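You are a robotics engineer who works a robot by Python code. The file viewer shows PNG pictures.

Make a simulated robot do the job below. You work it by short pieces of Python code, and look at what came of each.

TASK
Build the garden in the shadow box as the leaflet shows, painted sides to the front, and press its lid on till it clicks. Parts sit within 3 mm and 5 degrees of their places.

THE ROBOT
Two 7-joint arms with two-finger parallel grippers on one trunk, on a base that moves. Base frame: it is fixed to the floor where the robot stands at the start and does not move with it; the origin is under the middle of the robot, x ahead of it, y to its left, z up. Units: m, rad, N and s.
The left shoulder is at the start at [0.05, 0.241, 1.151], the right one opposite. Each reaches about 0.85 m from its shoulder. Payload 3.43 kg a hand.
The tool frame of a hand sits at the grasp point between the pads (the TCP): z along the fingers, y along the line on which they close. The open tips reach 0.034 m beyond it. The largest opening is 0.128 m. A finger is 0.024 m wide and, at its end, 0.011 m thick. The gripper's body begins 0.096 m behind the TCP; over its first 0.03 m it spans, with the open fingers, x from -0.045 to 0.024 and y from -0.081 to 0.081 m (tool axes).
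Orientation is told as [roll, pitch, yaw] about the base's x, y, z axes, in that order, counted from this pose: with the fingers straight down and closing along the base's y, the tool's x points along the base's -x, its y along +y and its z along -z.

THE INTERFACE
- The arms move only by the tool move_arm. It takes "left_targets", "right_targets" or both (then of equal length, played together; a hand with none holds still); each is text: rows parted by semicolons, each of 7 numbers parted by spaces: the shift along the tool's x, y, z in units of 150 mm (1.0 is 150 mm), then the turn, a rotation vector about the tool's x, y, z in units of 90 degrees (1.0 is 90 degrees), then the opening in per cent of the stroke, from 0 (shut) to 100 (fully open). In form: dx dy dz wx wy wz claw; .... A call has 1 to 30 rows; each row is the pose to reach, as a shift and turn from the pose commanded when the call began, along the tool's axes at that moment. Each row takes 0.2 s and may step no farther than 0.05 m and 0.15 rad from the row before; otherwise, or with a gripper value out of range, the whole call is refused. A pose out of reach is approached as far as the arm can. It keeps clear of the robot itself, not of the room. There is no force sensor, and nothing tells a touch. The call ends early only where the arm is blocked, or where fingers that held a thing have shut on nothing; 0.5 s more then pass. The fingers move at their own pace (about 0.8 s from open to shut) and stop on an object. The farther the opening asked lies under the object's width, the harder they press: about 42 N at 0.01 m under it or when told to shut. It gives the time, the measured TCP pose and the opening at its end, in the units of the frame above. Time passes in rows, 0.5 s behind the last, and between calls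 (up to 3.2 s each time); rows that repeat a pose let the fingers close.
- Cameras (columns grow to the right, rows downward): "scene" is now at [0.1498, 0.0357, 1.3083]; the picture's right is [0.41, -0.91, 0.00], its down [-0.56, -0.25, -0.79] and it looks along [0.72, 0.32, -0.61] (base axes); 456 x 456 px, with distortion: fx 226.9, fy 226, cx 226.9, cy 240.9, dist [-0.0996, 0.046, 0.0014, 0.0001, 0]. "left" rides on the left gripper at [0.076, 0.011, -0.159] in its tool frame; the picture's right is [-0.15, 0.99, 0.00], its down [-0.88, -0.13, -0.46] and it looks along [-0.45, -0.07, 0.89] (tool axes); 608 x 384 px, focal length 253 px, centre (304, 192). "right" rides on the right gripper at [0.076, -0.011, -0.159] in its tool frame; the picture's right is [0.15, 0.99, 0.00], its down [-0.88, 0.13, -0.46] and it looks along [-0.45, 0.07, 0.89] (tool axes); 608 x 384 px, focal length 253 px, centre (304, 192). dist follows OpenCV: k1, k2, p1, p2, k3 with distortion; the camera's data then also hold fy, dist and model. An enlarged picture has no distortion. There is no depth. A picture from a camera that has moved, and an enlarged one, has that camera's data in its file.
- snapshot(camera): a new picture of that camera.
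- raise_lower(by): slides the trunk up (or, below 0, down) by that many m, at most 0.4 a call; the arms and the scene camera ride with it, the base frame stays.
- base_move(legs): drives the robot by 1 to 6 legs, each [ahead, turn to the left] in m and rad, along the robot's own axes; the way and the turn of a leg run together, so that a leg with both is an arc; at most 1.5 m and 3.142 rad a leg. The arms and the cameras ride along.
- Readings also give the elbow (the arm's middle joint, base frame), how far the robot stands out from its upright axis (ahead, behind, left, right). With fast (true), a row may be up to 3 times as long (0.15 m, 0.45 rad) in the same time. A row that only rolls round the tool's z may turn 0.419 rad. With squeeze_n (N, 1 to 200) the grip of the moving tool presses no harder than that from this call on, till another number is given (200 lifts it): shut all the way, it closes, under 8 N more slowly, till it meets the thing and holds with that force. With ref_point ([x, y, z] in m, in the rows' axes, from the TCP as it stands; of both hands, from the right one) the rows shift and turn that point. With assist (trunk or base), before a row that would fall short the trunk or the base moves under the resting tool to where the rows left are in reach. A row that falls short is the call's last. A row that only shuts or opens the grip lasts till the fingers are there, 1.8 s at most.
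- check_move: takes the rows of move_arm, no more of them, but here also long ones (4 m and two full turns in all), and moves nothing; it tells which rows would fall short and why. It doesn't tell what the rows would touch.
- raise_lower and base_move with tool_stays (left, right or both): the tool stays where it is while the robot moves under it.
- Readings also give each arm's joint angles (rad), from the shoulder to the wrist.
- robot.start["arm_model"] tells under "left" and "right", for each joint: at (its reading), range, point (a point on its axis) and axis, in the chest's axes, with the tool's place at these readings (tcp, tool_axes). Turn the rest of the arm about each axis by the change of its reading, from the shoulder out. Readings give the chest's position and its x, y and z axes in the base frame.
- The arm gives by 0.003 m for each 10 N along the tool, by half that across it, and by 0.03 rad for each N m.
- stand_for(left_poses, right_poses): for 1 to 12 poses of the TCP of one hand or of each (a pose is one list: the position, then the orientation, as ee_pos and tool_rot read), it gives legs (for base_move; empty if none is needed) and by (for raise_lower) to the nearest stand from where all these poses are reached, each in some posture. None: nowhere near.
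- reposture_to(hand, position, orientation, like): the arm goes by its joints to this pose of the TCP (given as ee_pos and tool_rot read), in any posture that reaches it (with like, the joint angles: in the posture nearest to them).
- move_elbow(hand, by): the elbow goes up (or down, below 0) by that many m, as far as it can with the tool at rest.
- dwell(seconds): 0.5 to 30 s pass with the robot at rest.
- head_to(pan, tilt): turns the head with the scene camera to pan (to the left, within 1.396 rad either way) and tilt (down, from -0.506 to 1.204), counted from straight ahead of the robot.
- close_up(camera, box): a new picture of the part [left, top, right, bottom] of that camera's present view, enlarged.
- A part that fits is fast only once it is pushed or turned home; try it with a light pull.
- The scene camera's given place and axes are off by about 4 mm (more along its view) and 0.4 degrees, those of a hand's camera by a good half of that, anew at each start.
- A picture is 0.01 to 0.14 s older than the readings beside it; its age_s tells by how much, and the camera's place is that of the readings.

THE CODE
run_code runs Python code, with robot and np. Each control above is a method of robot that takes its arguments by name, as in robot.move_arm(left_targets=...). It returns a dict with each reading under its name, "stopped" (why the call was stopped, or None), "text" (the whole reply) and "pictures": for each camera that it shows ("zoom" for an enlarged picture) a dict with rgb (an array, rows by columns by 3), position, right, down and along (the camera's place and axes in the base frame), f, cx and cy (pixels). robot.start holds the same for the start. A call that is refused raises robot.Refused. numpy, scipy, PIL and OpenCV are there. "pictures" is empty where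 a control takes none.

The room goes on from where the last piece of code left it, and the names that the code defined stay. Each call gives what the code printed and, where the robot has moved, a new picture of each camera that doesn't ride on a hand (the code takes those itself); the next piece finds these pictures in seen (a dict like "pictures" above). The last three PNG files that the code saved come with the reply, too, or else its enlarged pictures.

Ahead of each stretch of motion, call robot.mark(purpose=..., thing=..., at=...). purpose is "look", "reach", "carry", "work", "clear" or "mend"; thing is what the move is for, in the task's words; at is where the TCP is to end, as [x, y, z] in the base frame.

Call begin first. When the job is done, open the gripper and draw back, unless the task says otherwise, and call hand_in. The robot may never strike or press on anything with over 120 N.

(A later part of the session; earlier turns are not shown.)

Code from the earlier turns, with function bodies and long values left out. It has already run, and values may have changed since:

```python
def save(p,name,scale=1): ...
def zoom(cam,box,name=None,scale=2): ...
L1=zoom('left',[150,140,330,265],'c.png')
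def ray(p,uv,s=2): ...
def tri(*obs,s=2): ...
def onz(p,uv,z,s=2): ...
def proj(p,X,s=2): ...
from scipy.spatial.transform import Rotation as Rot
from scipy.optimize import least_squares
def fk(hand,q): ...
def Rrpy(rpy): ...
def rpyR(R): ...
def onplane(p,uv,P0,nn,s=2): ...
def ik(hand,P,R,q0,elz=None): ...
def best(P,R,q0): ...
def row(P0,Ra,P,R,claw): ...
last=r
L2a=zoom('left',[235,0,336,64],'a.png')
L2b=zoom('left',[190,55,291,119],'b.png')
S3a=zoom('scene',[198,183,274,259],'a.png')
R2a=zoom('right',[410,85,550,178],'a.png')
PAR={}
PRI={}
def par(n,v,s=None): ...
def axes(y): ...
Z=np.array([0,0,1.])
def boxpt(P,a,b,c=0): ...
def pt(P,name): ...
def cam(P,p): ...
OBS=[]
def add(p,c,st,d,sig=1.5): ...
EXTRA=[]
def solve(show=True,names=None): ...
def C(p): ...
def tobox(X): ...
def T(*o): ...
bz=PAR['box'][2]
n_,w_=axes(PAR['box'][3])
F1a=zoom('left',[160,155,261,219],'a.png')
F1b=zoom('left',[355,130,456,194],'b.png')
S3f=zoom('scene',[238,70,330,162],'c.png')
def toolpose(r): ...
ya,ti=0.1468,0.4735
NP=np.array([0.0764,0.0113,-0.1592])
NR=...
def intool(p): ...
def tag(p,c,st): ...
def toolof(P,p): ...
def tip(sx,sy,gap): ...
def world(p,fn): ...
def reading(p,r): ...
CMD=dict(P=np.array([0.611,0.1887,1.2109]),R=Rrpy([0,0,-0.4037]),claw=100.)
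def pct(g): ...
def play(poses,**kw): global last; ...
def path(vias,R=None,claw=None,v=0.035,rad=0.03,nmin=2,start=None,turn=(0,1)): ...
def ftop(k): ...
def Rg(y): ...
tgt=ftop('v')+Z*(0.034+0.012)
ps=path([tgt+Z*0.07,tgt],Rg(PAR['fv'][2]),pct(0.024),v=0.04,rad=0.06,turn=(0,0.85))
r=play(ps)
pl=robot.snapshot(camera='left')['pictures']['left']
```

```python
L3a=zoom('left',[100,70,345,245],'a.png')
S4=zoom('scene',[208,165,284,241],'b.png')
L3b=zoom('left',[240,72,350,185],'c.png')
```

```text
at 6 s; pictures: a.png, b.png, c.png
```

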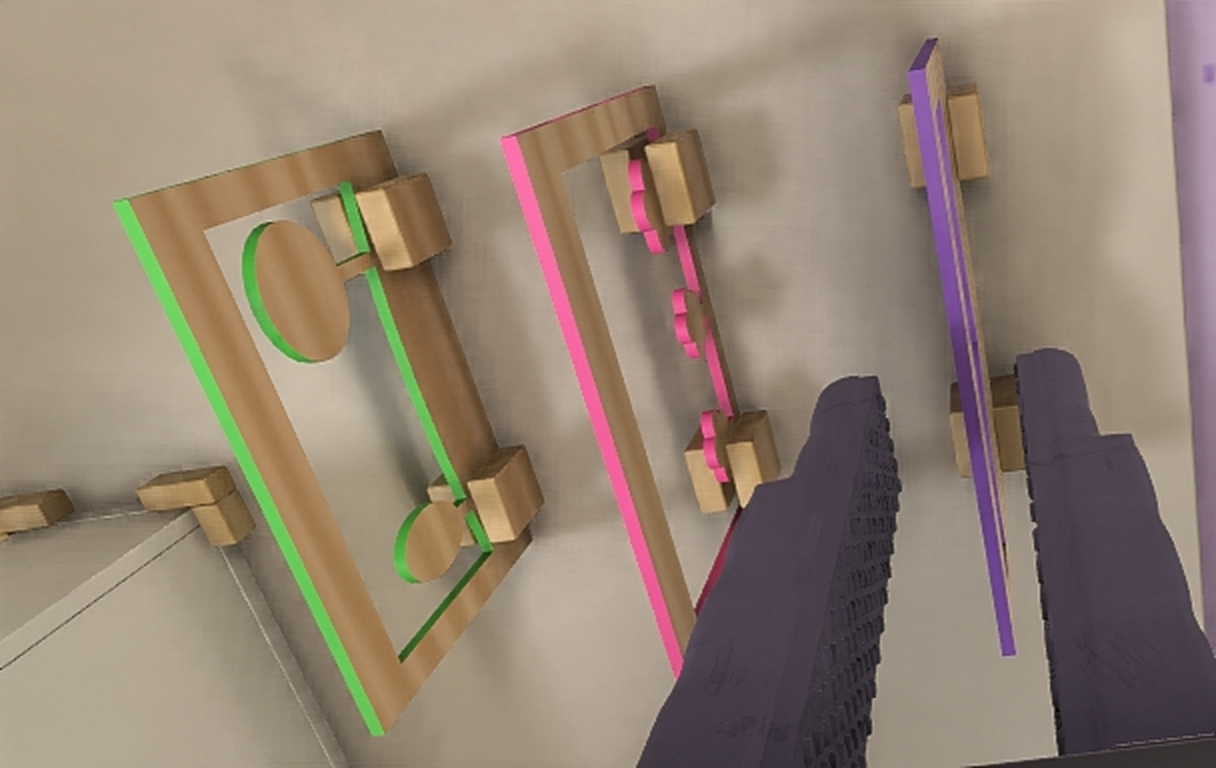

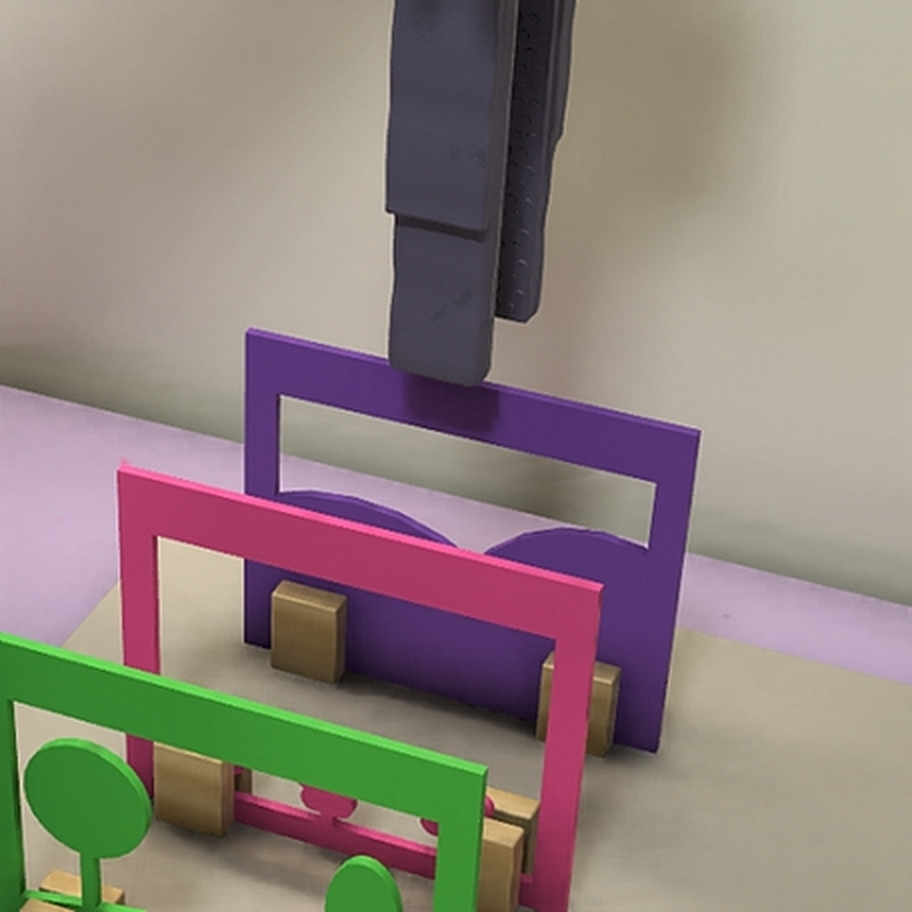

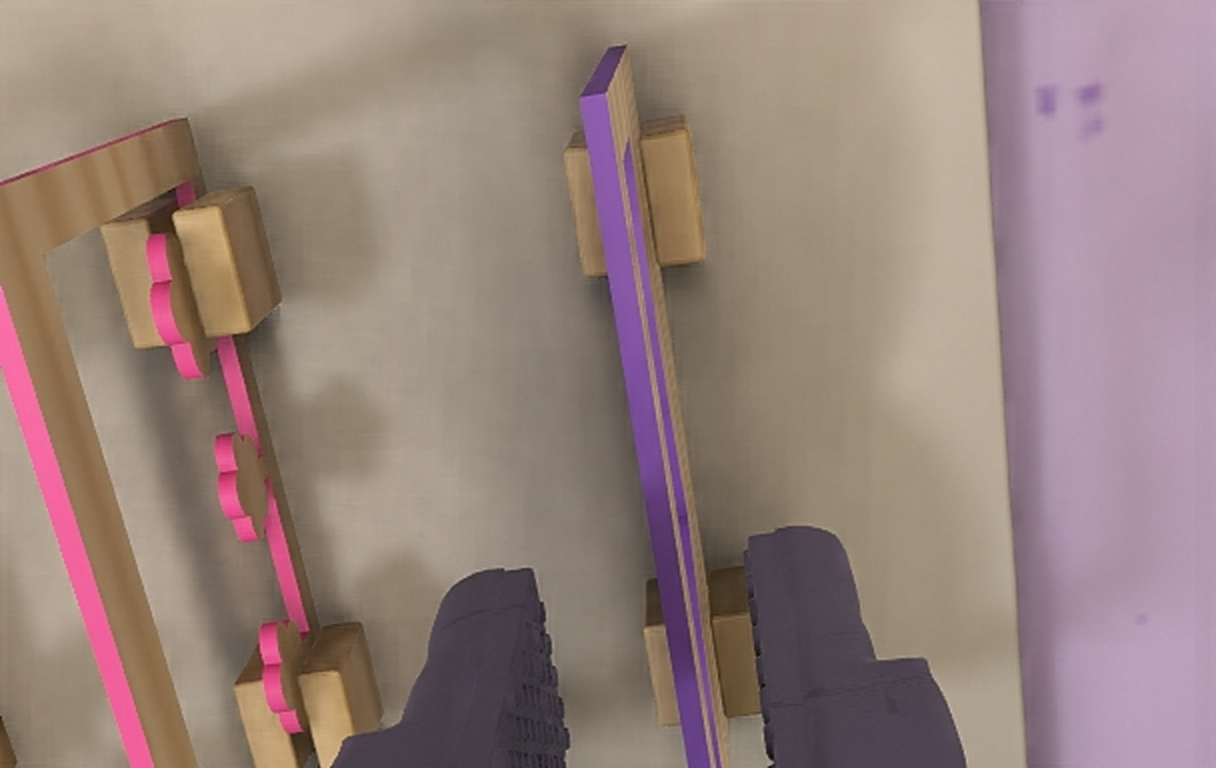

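```python
add(L3a,'left','L3',{'g:TLf':(113,202),'g:TLb':(129,199),'g:TRf':(372,736),'g:TRb':(384,735),'g:BLb':(381,130),'g:BRb':(533,540),'p:TLf':(501,139),'p:TLb':(517,136),'p:BLb':(655,85),'v:TLf':(908,71),'v:TLb':(925,68),'v:TRf':(1003,656),'v:TRb':(1015,655),'v:BLb':(938,38)})
add(L3b,'left','L3',{'v:TLf':(581,97),'v:TLb':(606,93),'v:BLf':(610,47),'v:BLb':(627,44),'p:BLb':(187,118)})
add(S4,'scene','S4',{'v:TLf':(246,333),'v:TRf':(699,435),'v:BLf':(245,641),'v:BRf':(657,752),'p:TLf':(117,470),'p:TRf':(602,591),'g:TRf':(485,773),world(L3a,tip(-1,1,.0243)):(529,323)})
OBS.append((intool(L3b),{tip(1,-1,.0243):(532,568),tip(1,1,.0243):(748,536)},2))
reading(L3a,last)
solve()
a,R=toolof(PAR,L3a);print(a,rpyR(R),'cmd',CMD['P'],rpyR(CMD['R']))
for k in ['TLf','TLb','TRf','TRb','BLf','BLb','BRf','BRb']: print(k,R.T@(pt(PAR,'v:'+k)-a)*1000)
```

```text
cam_left [ 0.0019  0.0013 -0.0043 -0.0028 -0.0009  0.0012] +- [0.3139 0.3237 0.5596 1.1826 1.3279 1.0868]
cam_right [-0.0008 -0.0008  0.0012  0.0027  0.0017  0.0001] +- [1.0253 0.994  1.1878 1.7822 1.7198 1.7765]
cam_scene [0.     0.0048 0.0011 0.0009 0.0012 0.0033] +- [0.9193 0.9467 1.1583 1.5826 1.6045 1.6268]
box [0.5097 0.171  0.9648 0.2395] +- [0.4737 0.4712 0.6744 1.4961]
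bdim [0.0287 0.0683 0.0249 0.0569] +- [0.0867 0.1356 0.0842 0.1199]
fdim [0.0619 0.0996 0.0015 0.8515] +- [0.1147 0.2908 0.057  0.8083]
fg [ 0.6026  0.2965  0.2402 -0.0016] +- [0.4541 0.4546 2.045  2.4154]
fp [ 0.6754  0.3142  0.2408 -0.0027] +- [0.4749 0.472  2.3694 2.4499]
fv [ 0.7481  0.332   0.2395 -0.0027] +- [0.5157 0.5018 2.1574 2.1767]
lid [0.701  0.1043 0.8635 0.2371] +- [0.6153 0.5712 0.8543 2.2162]
ldim [0.0289 0.0682] +- [0.1362 0.1978]
fing [0.0118 0.0009 0.034 ] +- [0.0926 0.1374 0.391 ]
rms [('L2', 1.4), ('L2', 1.4), ('R2', 1.0), ('S3', 1.0), ('S1', 0.9), ('R1', 0.6), ('L1', 2.6), ('S3', 1.0), ('L2', 0.9), ('R2', 1.3), ('S1', 0.9), ('L2', 0.3), ('tool', 0.6), ('tool', 0.4), ('S3', 0.6), ('L3', 0.6), ('L3', 0.5), ('S4', 0.6), ('tool', 0.9)]
[0.7458 0.3316 0.9985] [ 0.0006  0.0048 -1.3327] cmd [0.7464 0.331  0.998 ] [ 0.      0.     -1.3315]
TLf [61.5968  0.7529 47.7722]
TLb [61.6008  3.6679 47.7739]
TRf [-62.296    0.9229  47.178 ]
TRb [-62.292    3.838   47.1797]
BLf [ 61.1196   0.9624 147.3294]
BLb [ 61.1236   3.8775 147.3311]
BRf [-62.7732   1.1324 146.7352]
BRb [-62.7692   4.0475 146.7369]
at 6 s; pictures: none, as the robot has not moved
```

```python
d=ftop('v')+Z*0.0265-a;print(d)
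ps=path([CMD['P']+d],nmin=3)
r=play(ps+[(ps[-1][0],ps[-1][1],0)],squeeze_n=30)
L4=zoom('left',[100,45,345,245],'a.png')
S5=zoom('scene',[208,165,284,241],'b.png')
L4b=zoom('left',[240,55,350,185],'c.png')
```

```text
[ 0.0023  0.0004 -0.021 ]
rows 4 stopped None pos [0.7493, 0.33, 0.9759] rot [0.0, 0.005, -1.333] gap 0.0019 q [-0.719, 2.018, 0.48, 1.208, 1.983, -1.433, -1.063] chest [0.1093, -0.0221, 1.1504]
   cmd [0.7487 0.3314 0.9771] [ 0.      0.     -1.3315]
at 8 s; pictures: scene, a.png, b.png, c.png
```

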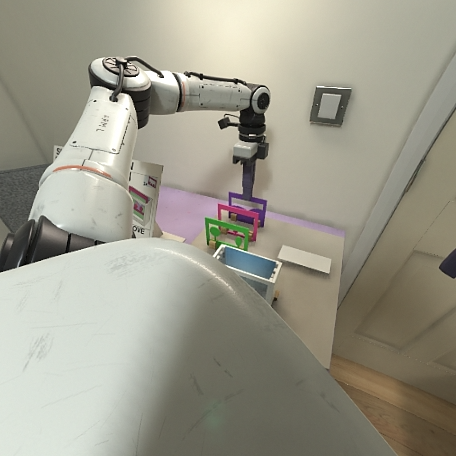

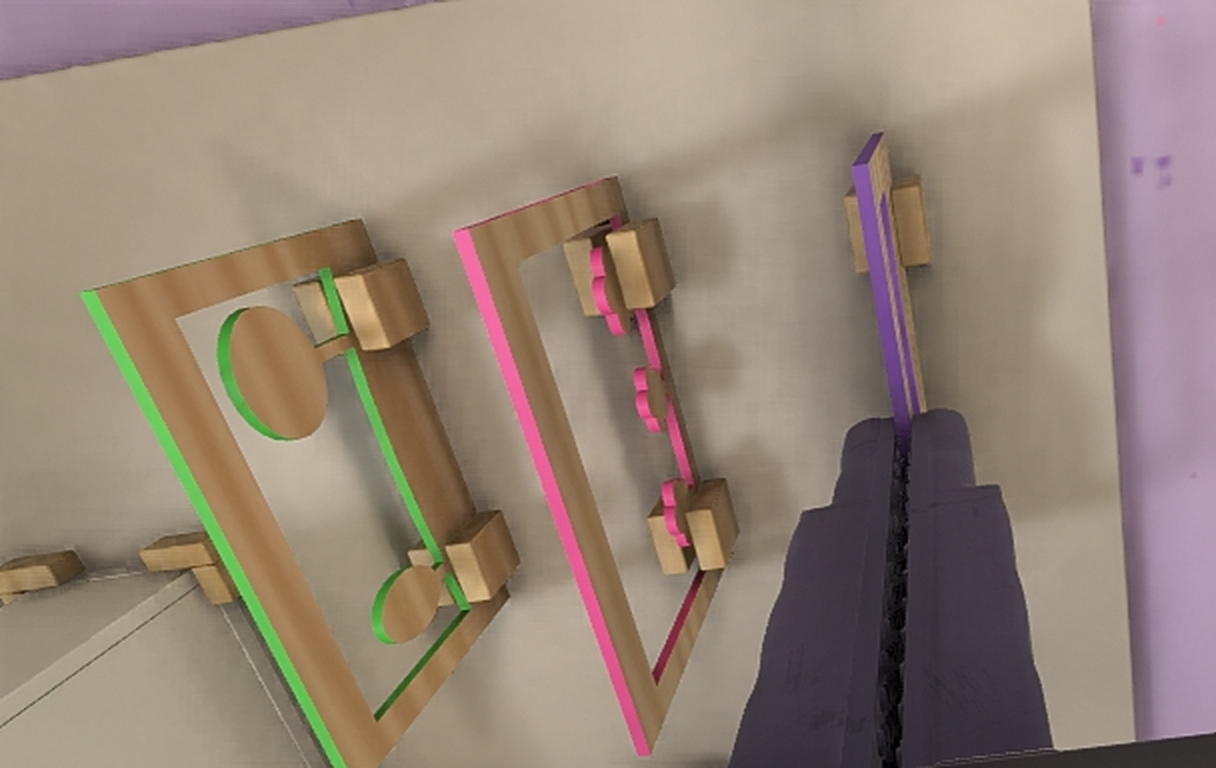

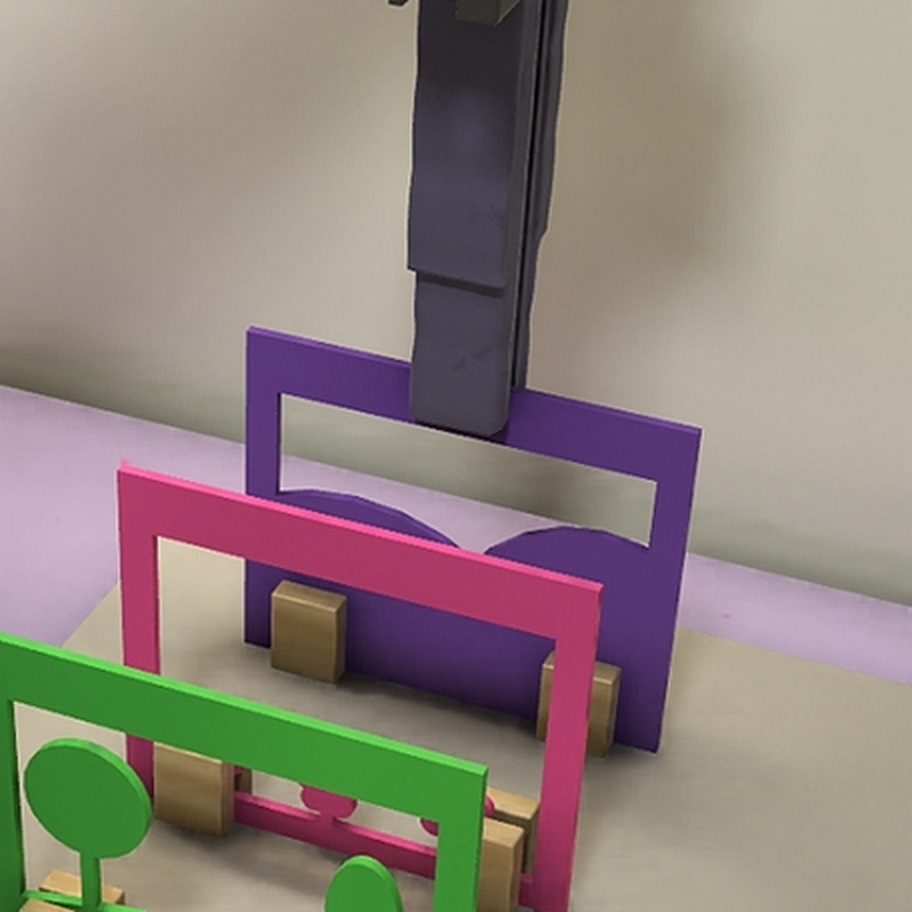

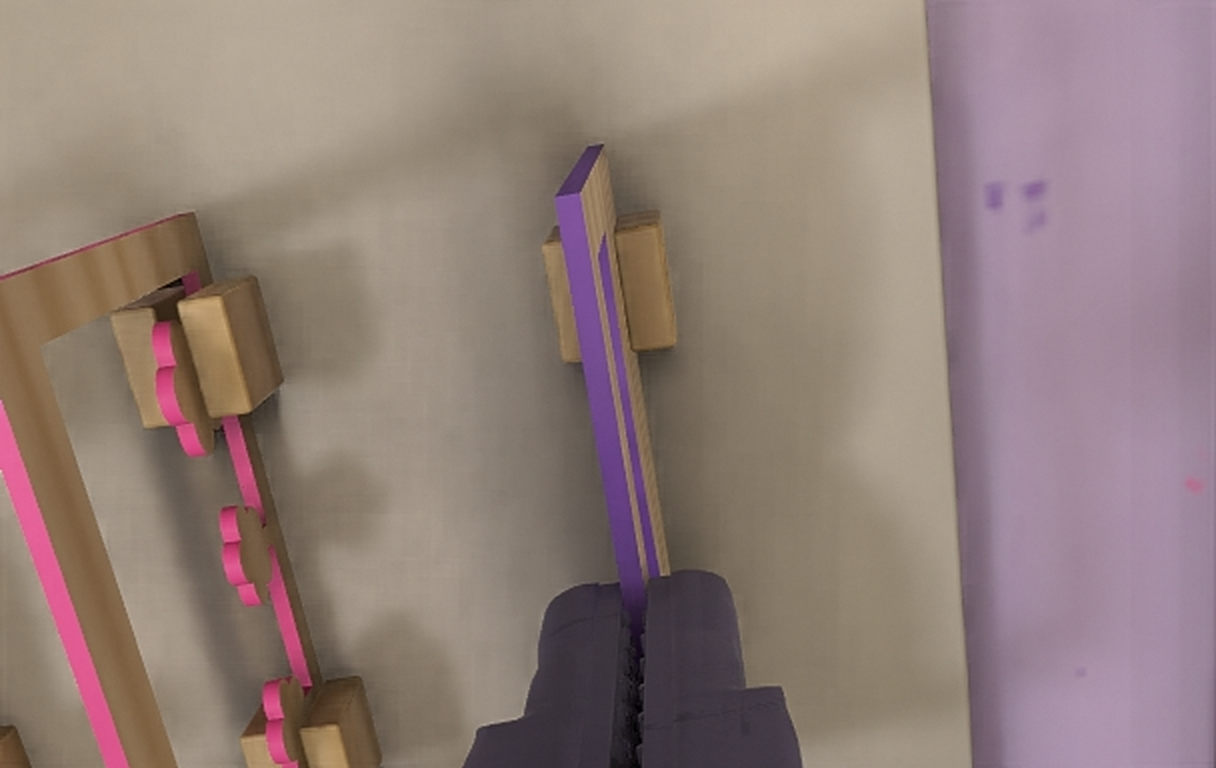

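```python
add(L4,'left','L4',{'g:TLf':(80,294),'g:TLb':(96,290),'g:BLb':(362,219),'g:BRb':(511,596),'p:TLf':(454,233),'p:TLb':(469,230),'p:BLb':(617,176),'p:TRf':(639,757),'p:TRb':(650,755)})
reading(L4,last);solve(False)
a,R=toolof(PAR,L4);print(a,rpyR(R))
SL=dict(v=0.0171,g=0.001,p=-0.0151)
hov=boxpt(PAR,SL['v'],0,0.126+0.007)
P=CMD['P'];zt_=1.12
ps=path([[P[0],P[1],zt_],[hov[0],hov[1],zt_],hov],Rg(PAR['box'][3]),v=0.04,rad=[0.035,0.03],turn=(0.3,0.9))
robot.mark(purpose='carry',thing='purple hills frame',at=list(map(float,boxpt(PAR,SL['v'],0,0.0355))))
r=play(ps)
pl=robot.snapshot(camera='left')['pictures']['left']; save(pl,'a.png',2)
S6=zoom('scene',[208,224,284,300],'b.png')
R6=zoom('right',[440,90,570,185],'c.png')
```

```text
[0.7495 0.3315 0.9767] [ 0.0002  0.0043 -1.333 ]
rows 16 stopped None pos [0.5256, 0.1734, 1.0978] rot [0.0, 0.003, -1.33] gap 0.002 q [-0.044, 1.962, 0.513, 2.126, 2.152, -1.728, -0.215] chest [0.1093, -0.022, 1.1504]
   cmd [0.5265 0.1747 1.0976] [ 0.      0.     -1.3318]
at 12 s; pictures: scene, a.png, b.png, c.png
```

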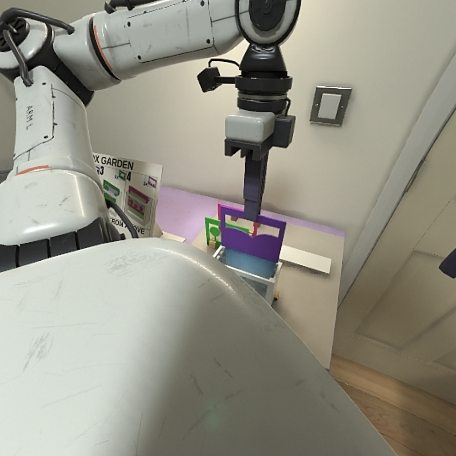

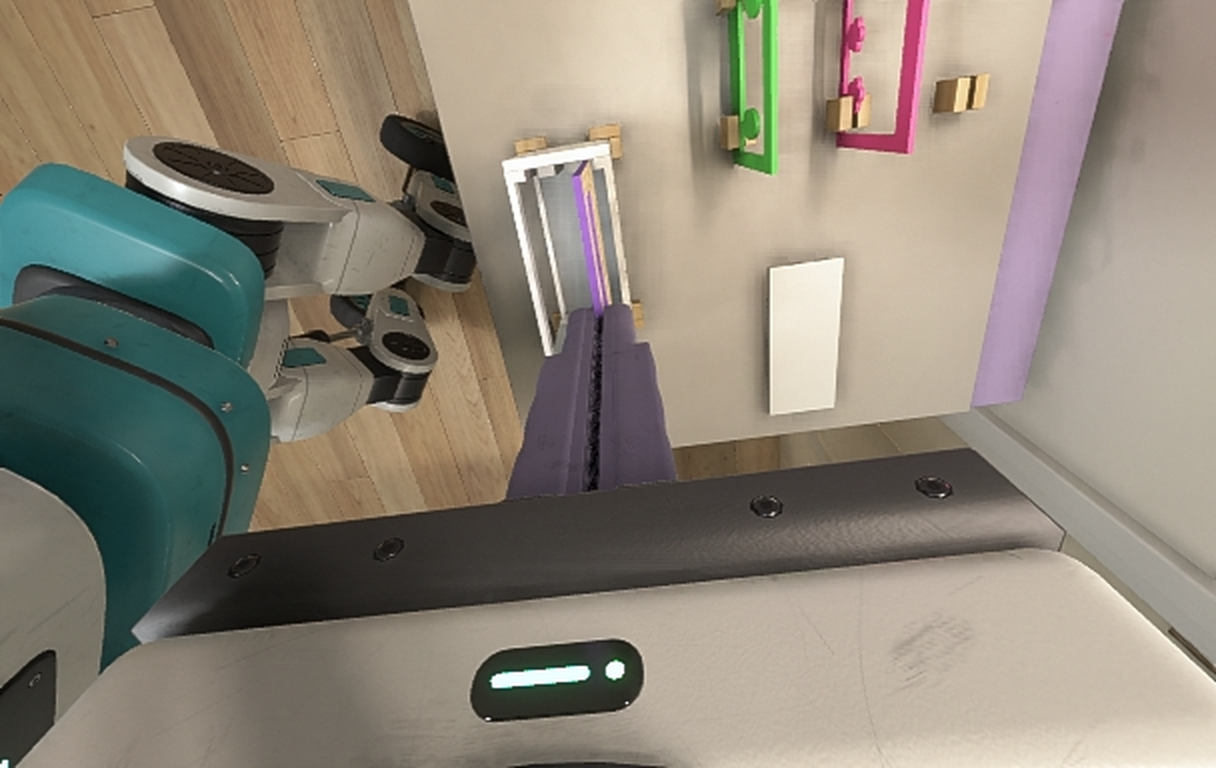

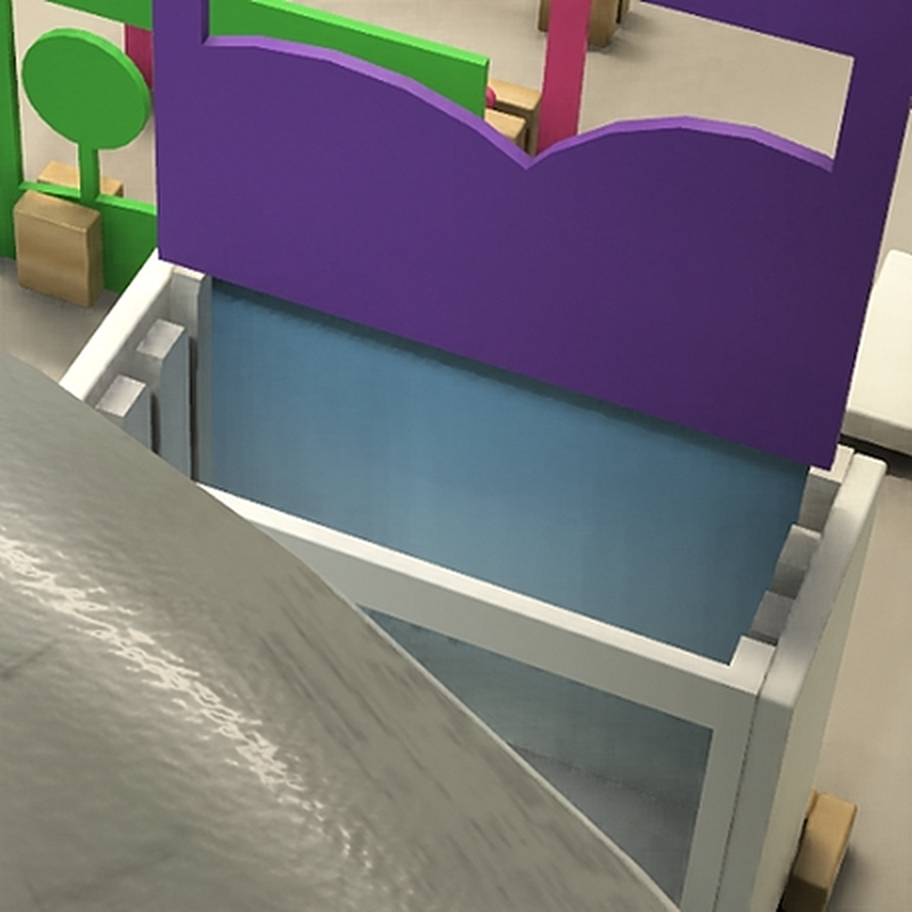

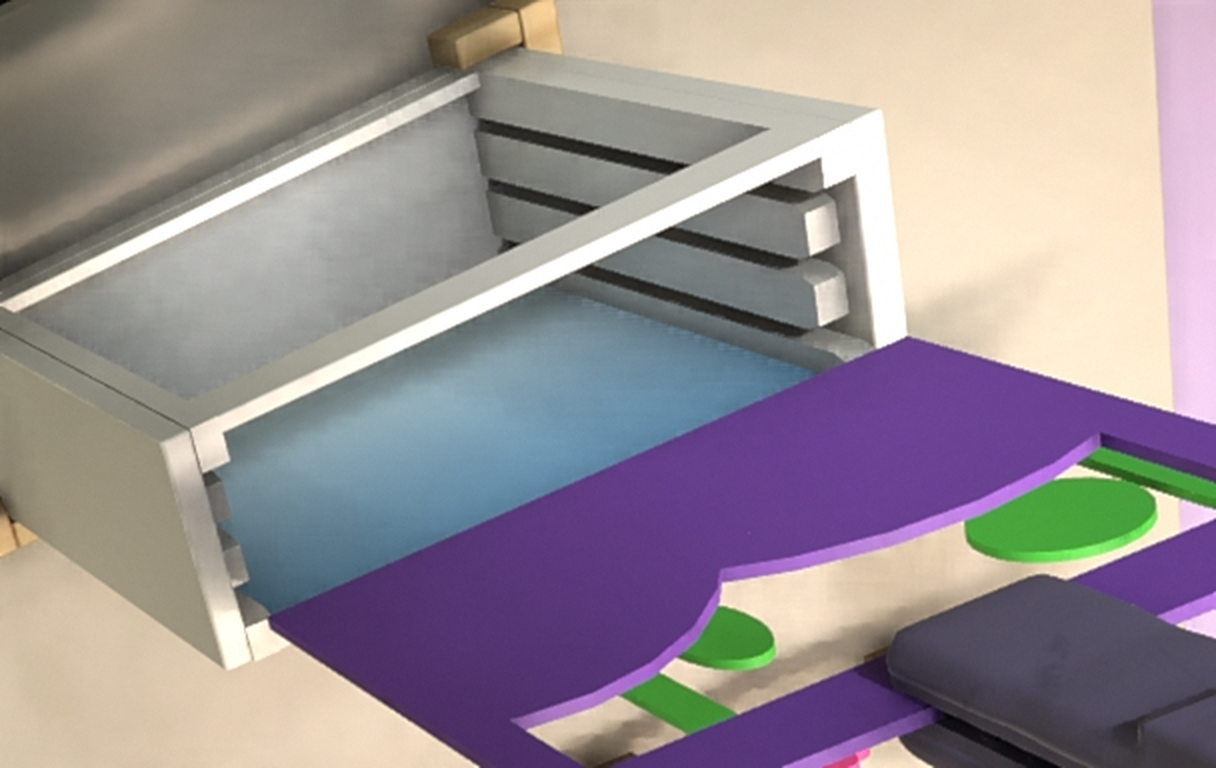

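```python
L6=zoom('left',[235,55,336,119],'a.png')
L6b=zoom('left',[240,55,470,215],'b.png')
S6b=zoom('scene',[200,195,305,300],'c.png')
```

```text
at 12 s; pictures: a.png, b.png, c.png
```

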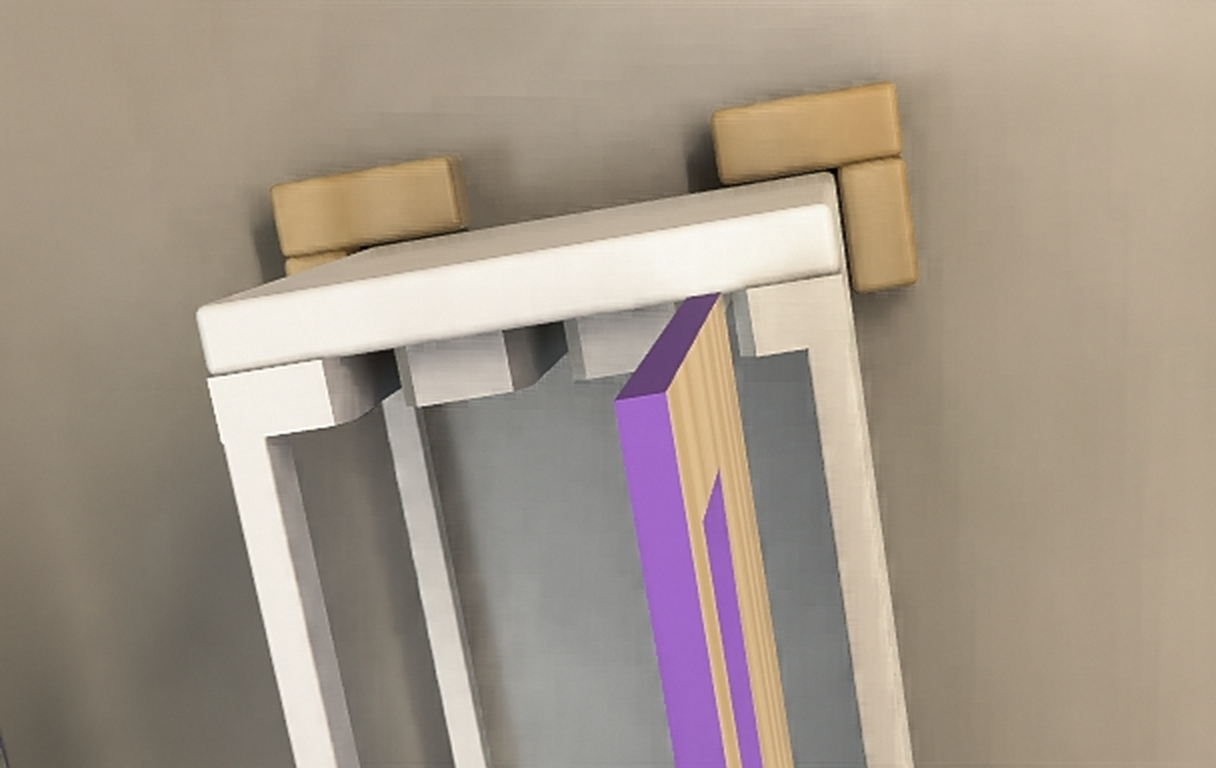

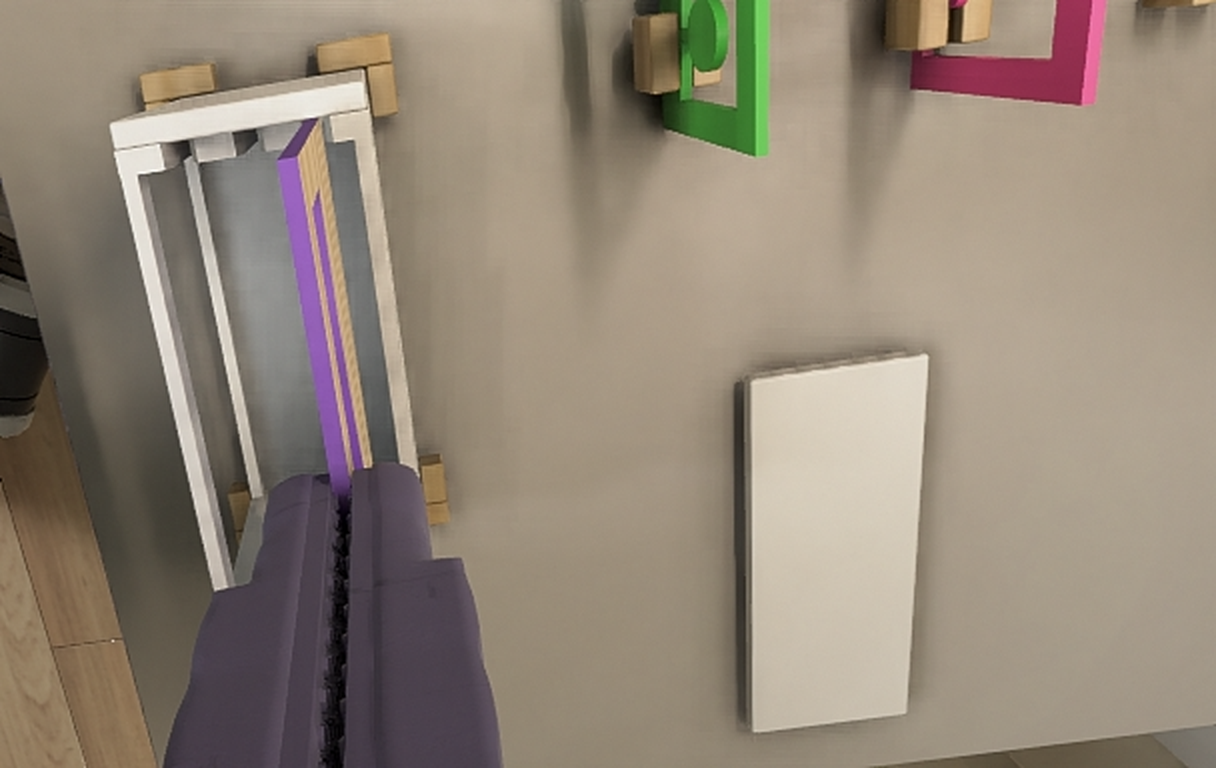

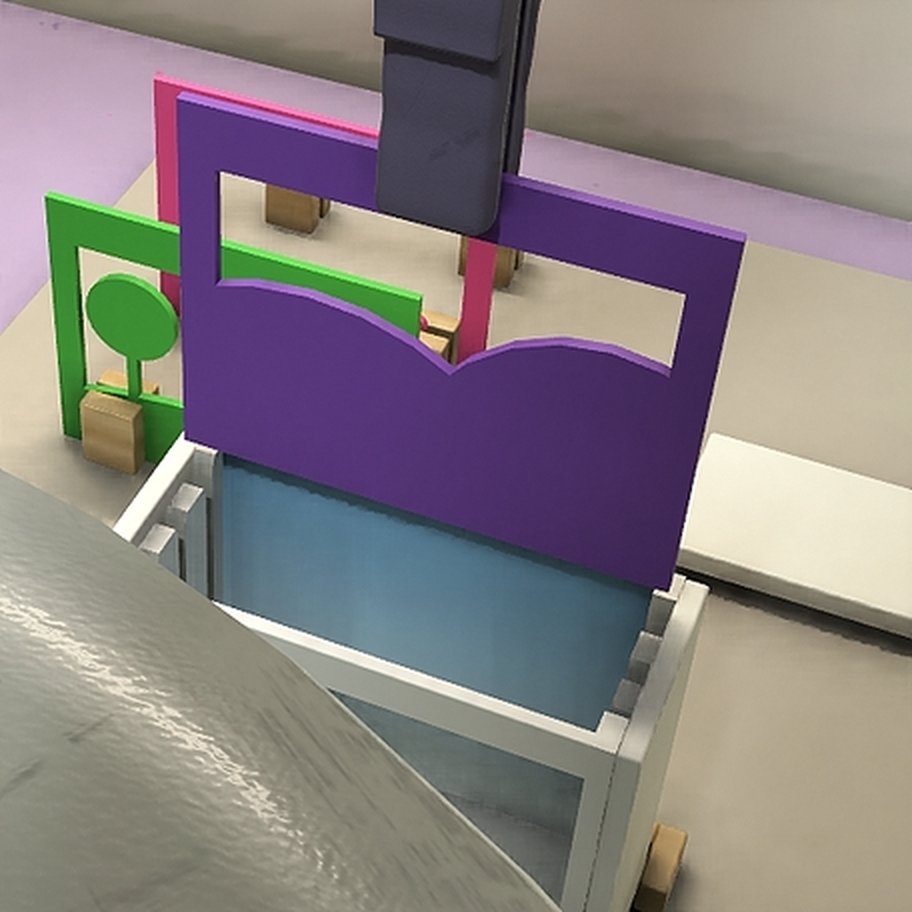

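```python
par('rib',[-0.0185,0.0203,0.0625])
def rib(i,s,outer): return lambda P:boxpt(P,P['rib'][i],s*(P['rib'][2] if outer else P['bdim'][3]))
add(L2a,'left','L2',{rib(0,1,1):(468,171),rib(0,1,0):(436,212),rib(1,1,1):(720,457),rib(1,1,0):(687,496)})
add(L2b,'left','L2',{rib(0,-1,0):(370,339),rib(0,-1,1):(346,372),rib(1,-1,0):(618,570),rib(1,-1,1):(592,602)})
def held(name,k):
    def g(P):
        h=P[name];hw,H,ht,_=P['fdim']
        v=Rot.from_rotvec(h[3:]).apply([ht*(1 if k[2]=='b' else -1),hw*(1 if k[1]=='L' else -1),H if k[0]=='T' else 0])+h[:3]
        return boxpt(P,*v)
    return g
def H(name,d): return {(held(name,k) if isinstance(k,str) and ':' not in k else k):v for k,v in d.items()}
par('hv',[0.017,0,0.007,0,0,0],[0.01]*3+[0.05]*3)
add(L6,'left','L6',H('hv',{'TLf':(615,400),'TLb':(666,392),'BLf':(688,297),'BLb':(721,292),'b:FL':(195,308),'b:BL':(831,202),'b:iFL':(266,437),'b:iBL':(807,349),rib(0,1,1):(322,360),rib(0,1,0):(334,426),rib(1,1,1):(747,290),rib(1,1,0):(756,357)}))
add(L6b,'left','L6',{'g:TRf':(755,156),'g:TRb':(768,154),'g:BRf':(664,129),'p:TRf':(1082,105),'p:TRb':(1094,103),'p:BRf':(910,88),'l:FL':(749,378),'l:BL':(929,353),'l:FR':(753,732),'l:BR':(908,714)})
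add(S6,'scene','S6',H('hv',{'BLf':(159,259),'BRf':(831,470),'b:BR':(888,463),'b:FR':(794,709),'b:iFR':(731,665),rib(0,-1,0):(743,637),rib(0,-1,1):(777,647),'l:BL':(892,249)}))
add(S6b,'scene','S6',H('hv',{'TLf':(177,98),'TRf':(744,242),'BLf':(185,438),'BRf':(668,591),'g:TLf':(45,197),'g:TRf':(421,299),'g:BLf':(64,435),'p:TLf':(154,80),'b:iFR':(596,731)}))
add(R6,'right','R6',H('hv',{'BLf':(909,336),'BRf':(270,617),'b:FR':(160,443),'b:BR':(226,672),'b:FL':(881,109),'b:iFR':(223,433),'b:iFL':(820,158),rib(0,-1,0):(230,461),rib(0,-1,1):(202,473),rib(0,1,0):(824,186),rib(0,1,1):(855,174)}))
reading(L6,last);solve(names=['box','bdim','fdim','rib','hv','lid','ldim','cam_left'])
def rep(name,p):
    for k in ['BLf','BLb','BRf','BRb','TLf','TRf']: print(k,tobox(held(name,k)(PAR)))
    a,R=toolof(PAR,p);print('tool',tobox(a),rpyR(R),'cmd',tobox(CMD['P']),rpyR(CMD['R']))
rep('hv',L6)
```

```text
cam_left [ 0.0019  0.0013 -0.0046 -0.0029 -0.001   0.0017] +- [0.2764 0.2916 0.5293 0.9842 1.1606 1.0271]
box [0.5097 0.1703 0.9647 0.2392] +- [0.3742 0.3789 0.6061 1.2867]
bdim [0.0288 0.0684 0.025  0.057 ] +- [0.0729 0.117  0.0688 0.0977]
fdim [0.062  0.0998 0.0015 0.8511] +- [0.0992 0.2451 0.0359 0.7033]
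lid [0.7013 0.1037 0.8631 0.238 ] +- [0.4915 0.4624 0.7592 2.005 ]
ldim [0.0289 0.0683] +- [0.124  0.1795]
rib [-0.0186  0.0204  0.0626] +- [0.0814 0.0861 0.1142]
hv [ 0.0169  0.0011  0.0077 -0.0002  0.0008 -0.0012] +- [0.1845 0.0944 0.2612 1.4429 1.6643 2.709 ]
rms [('L2', 1.6), ('L2', 1.3), ('R2', 1.0), ('S3', 1.0), ('S1', 1.0), ('R1', 0.7), ('L1', 2.7), ('S3', 0.9), ('L2', 0.9), ('R2', 1.3), ('S1', 0.9), ('L2', 0.4), ('tool', 0.9), ('tool', 0.5), ('S3', 0.6), ('L3', 0.5), ('L3', 0.5), ('S4', 0.7), ('tool', 0.7), ('L4', 0.7), ('L2', 0.7), ('L2', 1.0), ('L6', 0.7), ('L6', 0.8), ('S6', 0.8), ('S6', 0.7), ('R6', 0.8)]
BLf [15.5 63.1  7.7]
BLb [18.4 63.1  7.7]
BRf [ 15.3 -60.9   7.8]
BRb [ 18.3 -60.9   7.8]
TLf [ 15.5  63.1 107.5]
TRf [ 15.4 -60.9 107.5]
tool [ 17.    0.6 133.1] [-0.0002  0.0035 -1.3326] cmd [ 17.3   0.3 133. ] [ 0.      0.     -1.3318]
at 12 s; pictures: none, as the robot has not moved
```

```python
def bvec(a,b,c): n,w=axes(PAR['box'][3]);return (a*n+b*w+c*Z)/1000
r=play(path([CMD['P']+bvec(0.15,-1.1,-5.7)],nmin=2))
L7=zoom('left',[235,55,336,119],'a.png')
S7=zoom('scene',[208,224,284,300],'b.png')
R7=zoom('right',[440,90,570,185],'c.png')
```

```text
rows 2 stopped None pos [0.5278, 0.1728, 1.093] rot [0.0, 0.003, -1.33] gap 0.002 q [-0.052, 1.958, 0.506, 2.133, 2.138, -1.716, -0.215] chest [0.1093, -0.0221, 1.1504]
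   cmd [0.5269 0.1737 1.0919] [ 0.      0.     -1.3318]
at 13 s; pictures: scene, a.png, b.png, c.png
```

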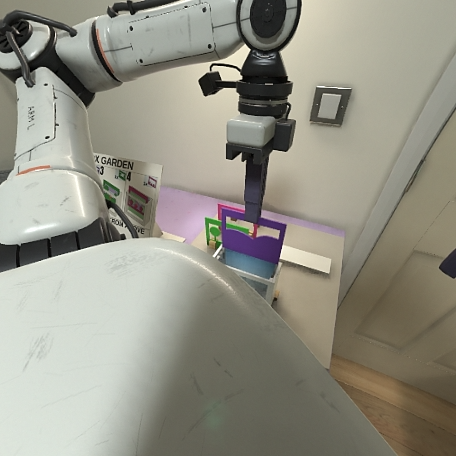

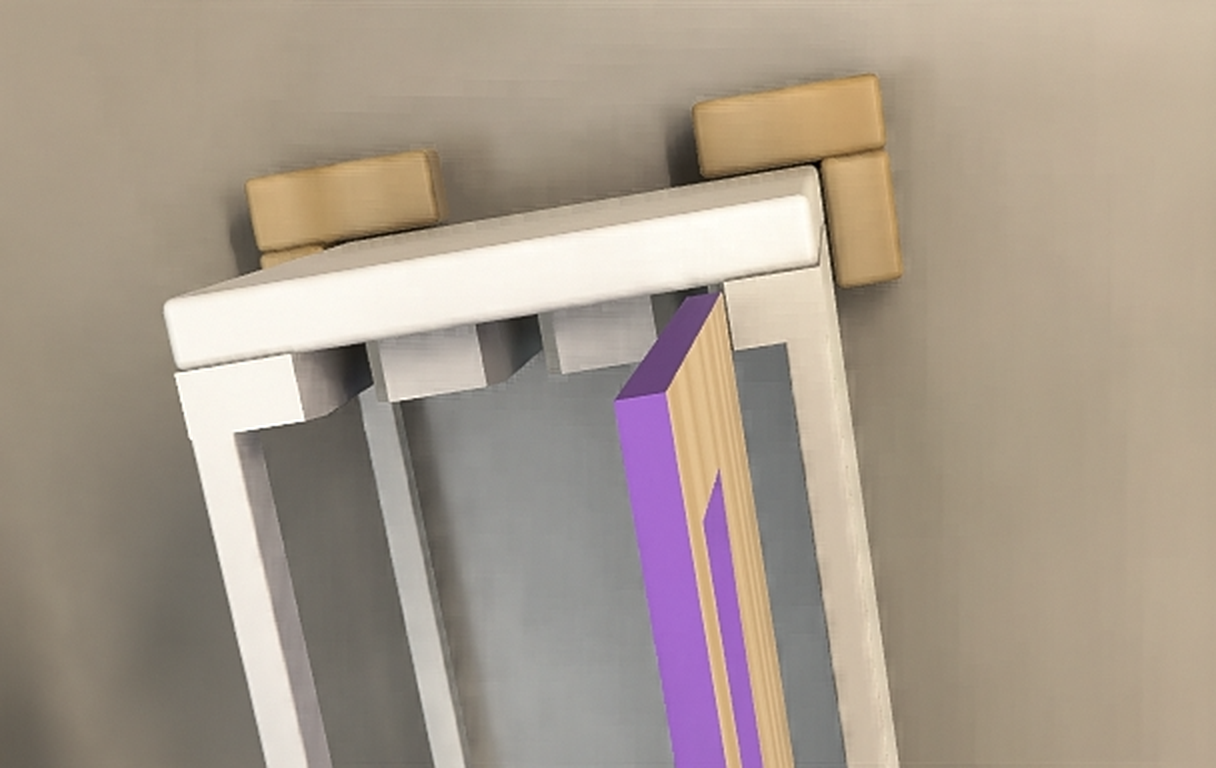

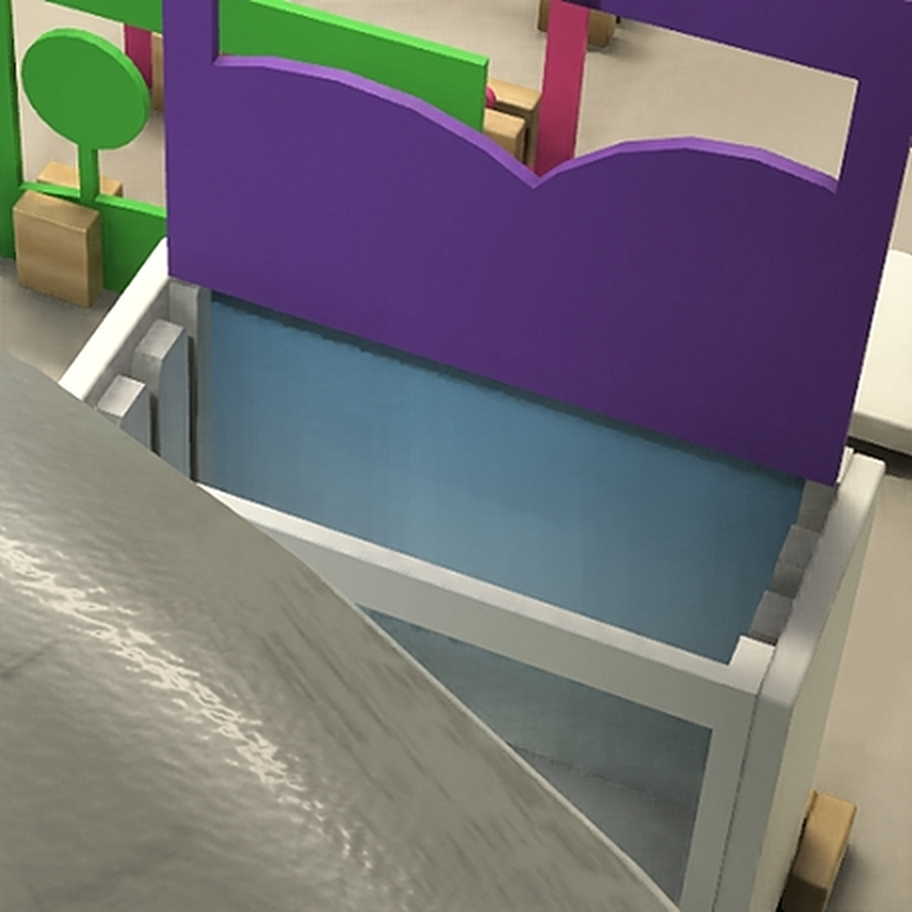

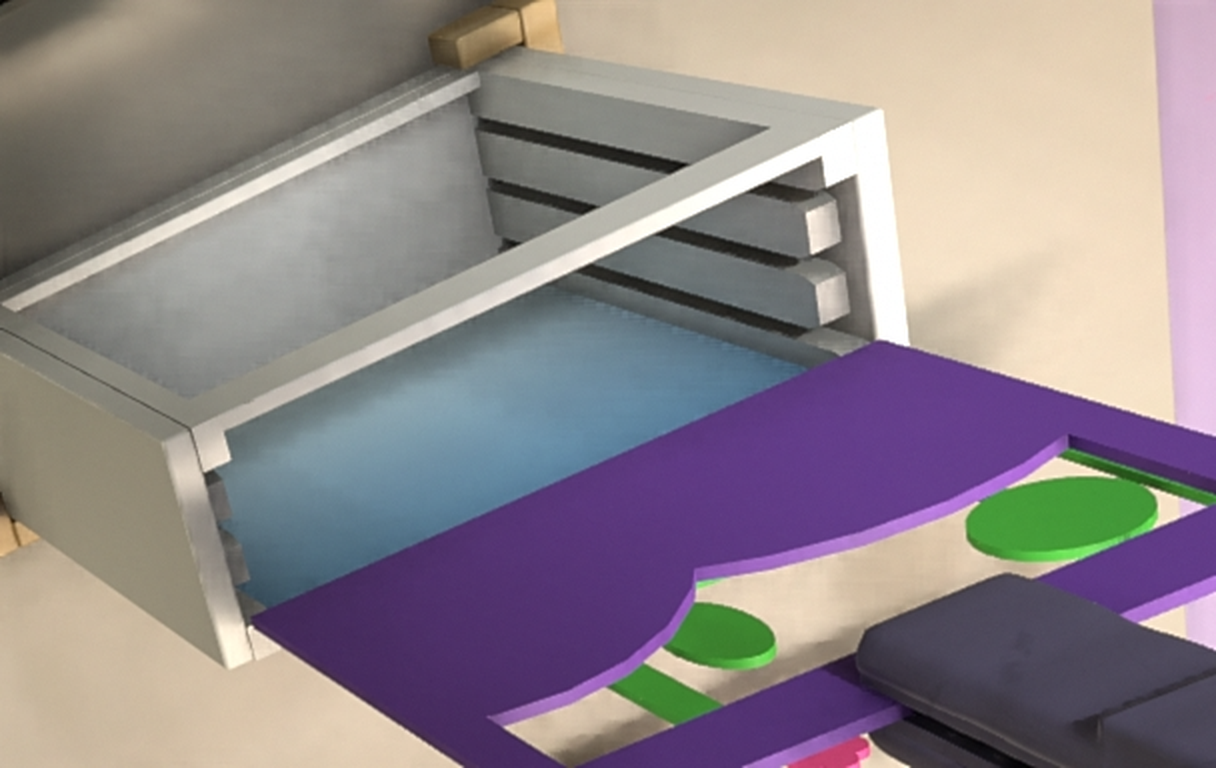

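```python
def local(name,obs,init):
    par(name,init,[0.01]*3+[0.01]*3)
    for p,c,st,d in obs: tag(p,c,st)
    ks=[name]+sorted({'st_'+o[2] for o in obs});ds=[(o[0],H(name,o[3])) for o in obs]
    def f(x):
        P=dict(PAR);P.update({k:x[6*i:6*i+6] for i,k in enumerate(ks)})
        return np.concatenate([(P[k]-PRI[k][0])/PRI[k][1] for k in ks]+[((proj(cam(P,p),np.array([pt(P,k) for k in d]))-np.array(list(d.values())))/1.2).ravel() for p,d in ds])
    s=least_squares(f,np.concatenate([PAR[k] for k in ks]),x_scale=0.001,loss='soft_l1',f_scale=2)
    PAR.update({k:s.x[6*i:6*i+6].copy() for i,k in enumerate(ks)});print(name,PAR[name]*1000,'max res',np.abs(s.fun).max().round(1))
SBOX={'b:BR':(887,462),'b:FR':(793,708),'b:iFR':(730,664),rib(0,-1,0):(742,636),rib(0,-1,1):(776,646)}
RBOX={'b:FR':(161,442),'b:BR':(227,671),'b:FL':(882,108),'b:iFR':(224,432),'b:iFL':(821,157),rib(0,-1,0):(231,460),rib(0,-1,1):(203,472),rib(0,1,0):(825,185),rib(0,1,1):(856,173)}
local('hv2',[(L7,'left','L7',{'TLf':(615,400),'TLb':(666,392),'BLf':(688,297),'BLb':(721,292),'b:FL':(162,300),'b:BL':(809,193),'b:iFL':(234,432),'b:iBL':(786,343),rib(0,1,1):(291,353),rib(0,1,0):(303,421),rib(1,1,1):(723,282)}),
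 (S7,'scene','S7',{**SBOX,'BLf':(168,275),'BRf':(836,487),'g:TRf':(486,64)}),(R7,'right','R7',{**RBOX,'BLf':(881,338),'BRf':(251,619)})],[0.017,0,0.002,0,0,0])
rep('hv2',L7)
```

```text
hv2 [18.7359 -0.0552  2.0924 -1.0819 -1.3254  2.0643] max res 1.4
BLf [17.1 62.   2. ]
BLb [20.1 62.   2. ]
BRf [ 17.4 -62.1   2.2]
BRb [ 20.3 -62.1   2.2]
TLf [ 17.   62.1 101.8]
TRf [ 17.3 -62.  101.9]
tool [ 18.4  -0.5 127.3] [ 0.0018  0.0027 -1.3313] cmd [ 17.4  -0.8 127.3] [ 0.      0.     -1.3318]
at 13 s; pictures: none, as the robot has not moved
```

```python
P=CMD['P'];R=CMD['R']
r=play([(P+bvec(-1.0,0,-0.8),R,0),(P+bvec(-1.2,0,-2.8),R,0),(P+bvec(-1.2,0,-5.0),R,0)])
L8=zoom('left',[235,55,336,119],'a.png')
S8=zoom('scene',[208,224,284,300],'b.png')
R8=zoom('right',[440,90,570,185],'c.png')
```

```text
rows 3 stopped None pos [0.5267, 0.1733, 1.0894] rot [0.002, -0.004, -1.331] gap 0.002 q [-0.047, 1.944, 0.503, 2.147, 2.131, -1.709, -0.206] chest [0.109, -0.022, 1.1505]
   cmd [0.5257 0.1734 1.0869] [ 0.      0.     -1.3318]
at 13 s; pictures: scene, a.png, b.png, c.png
```

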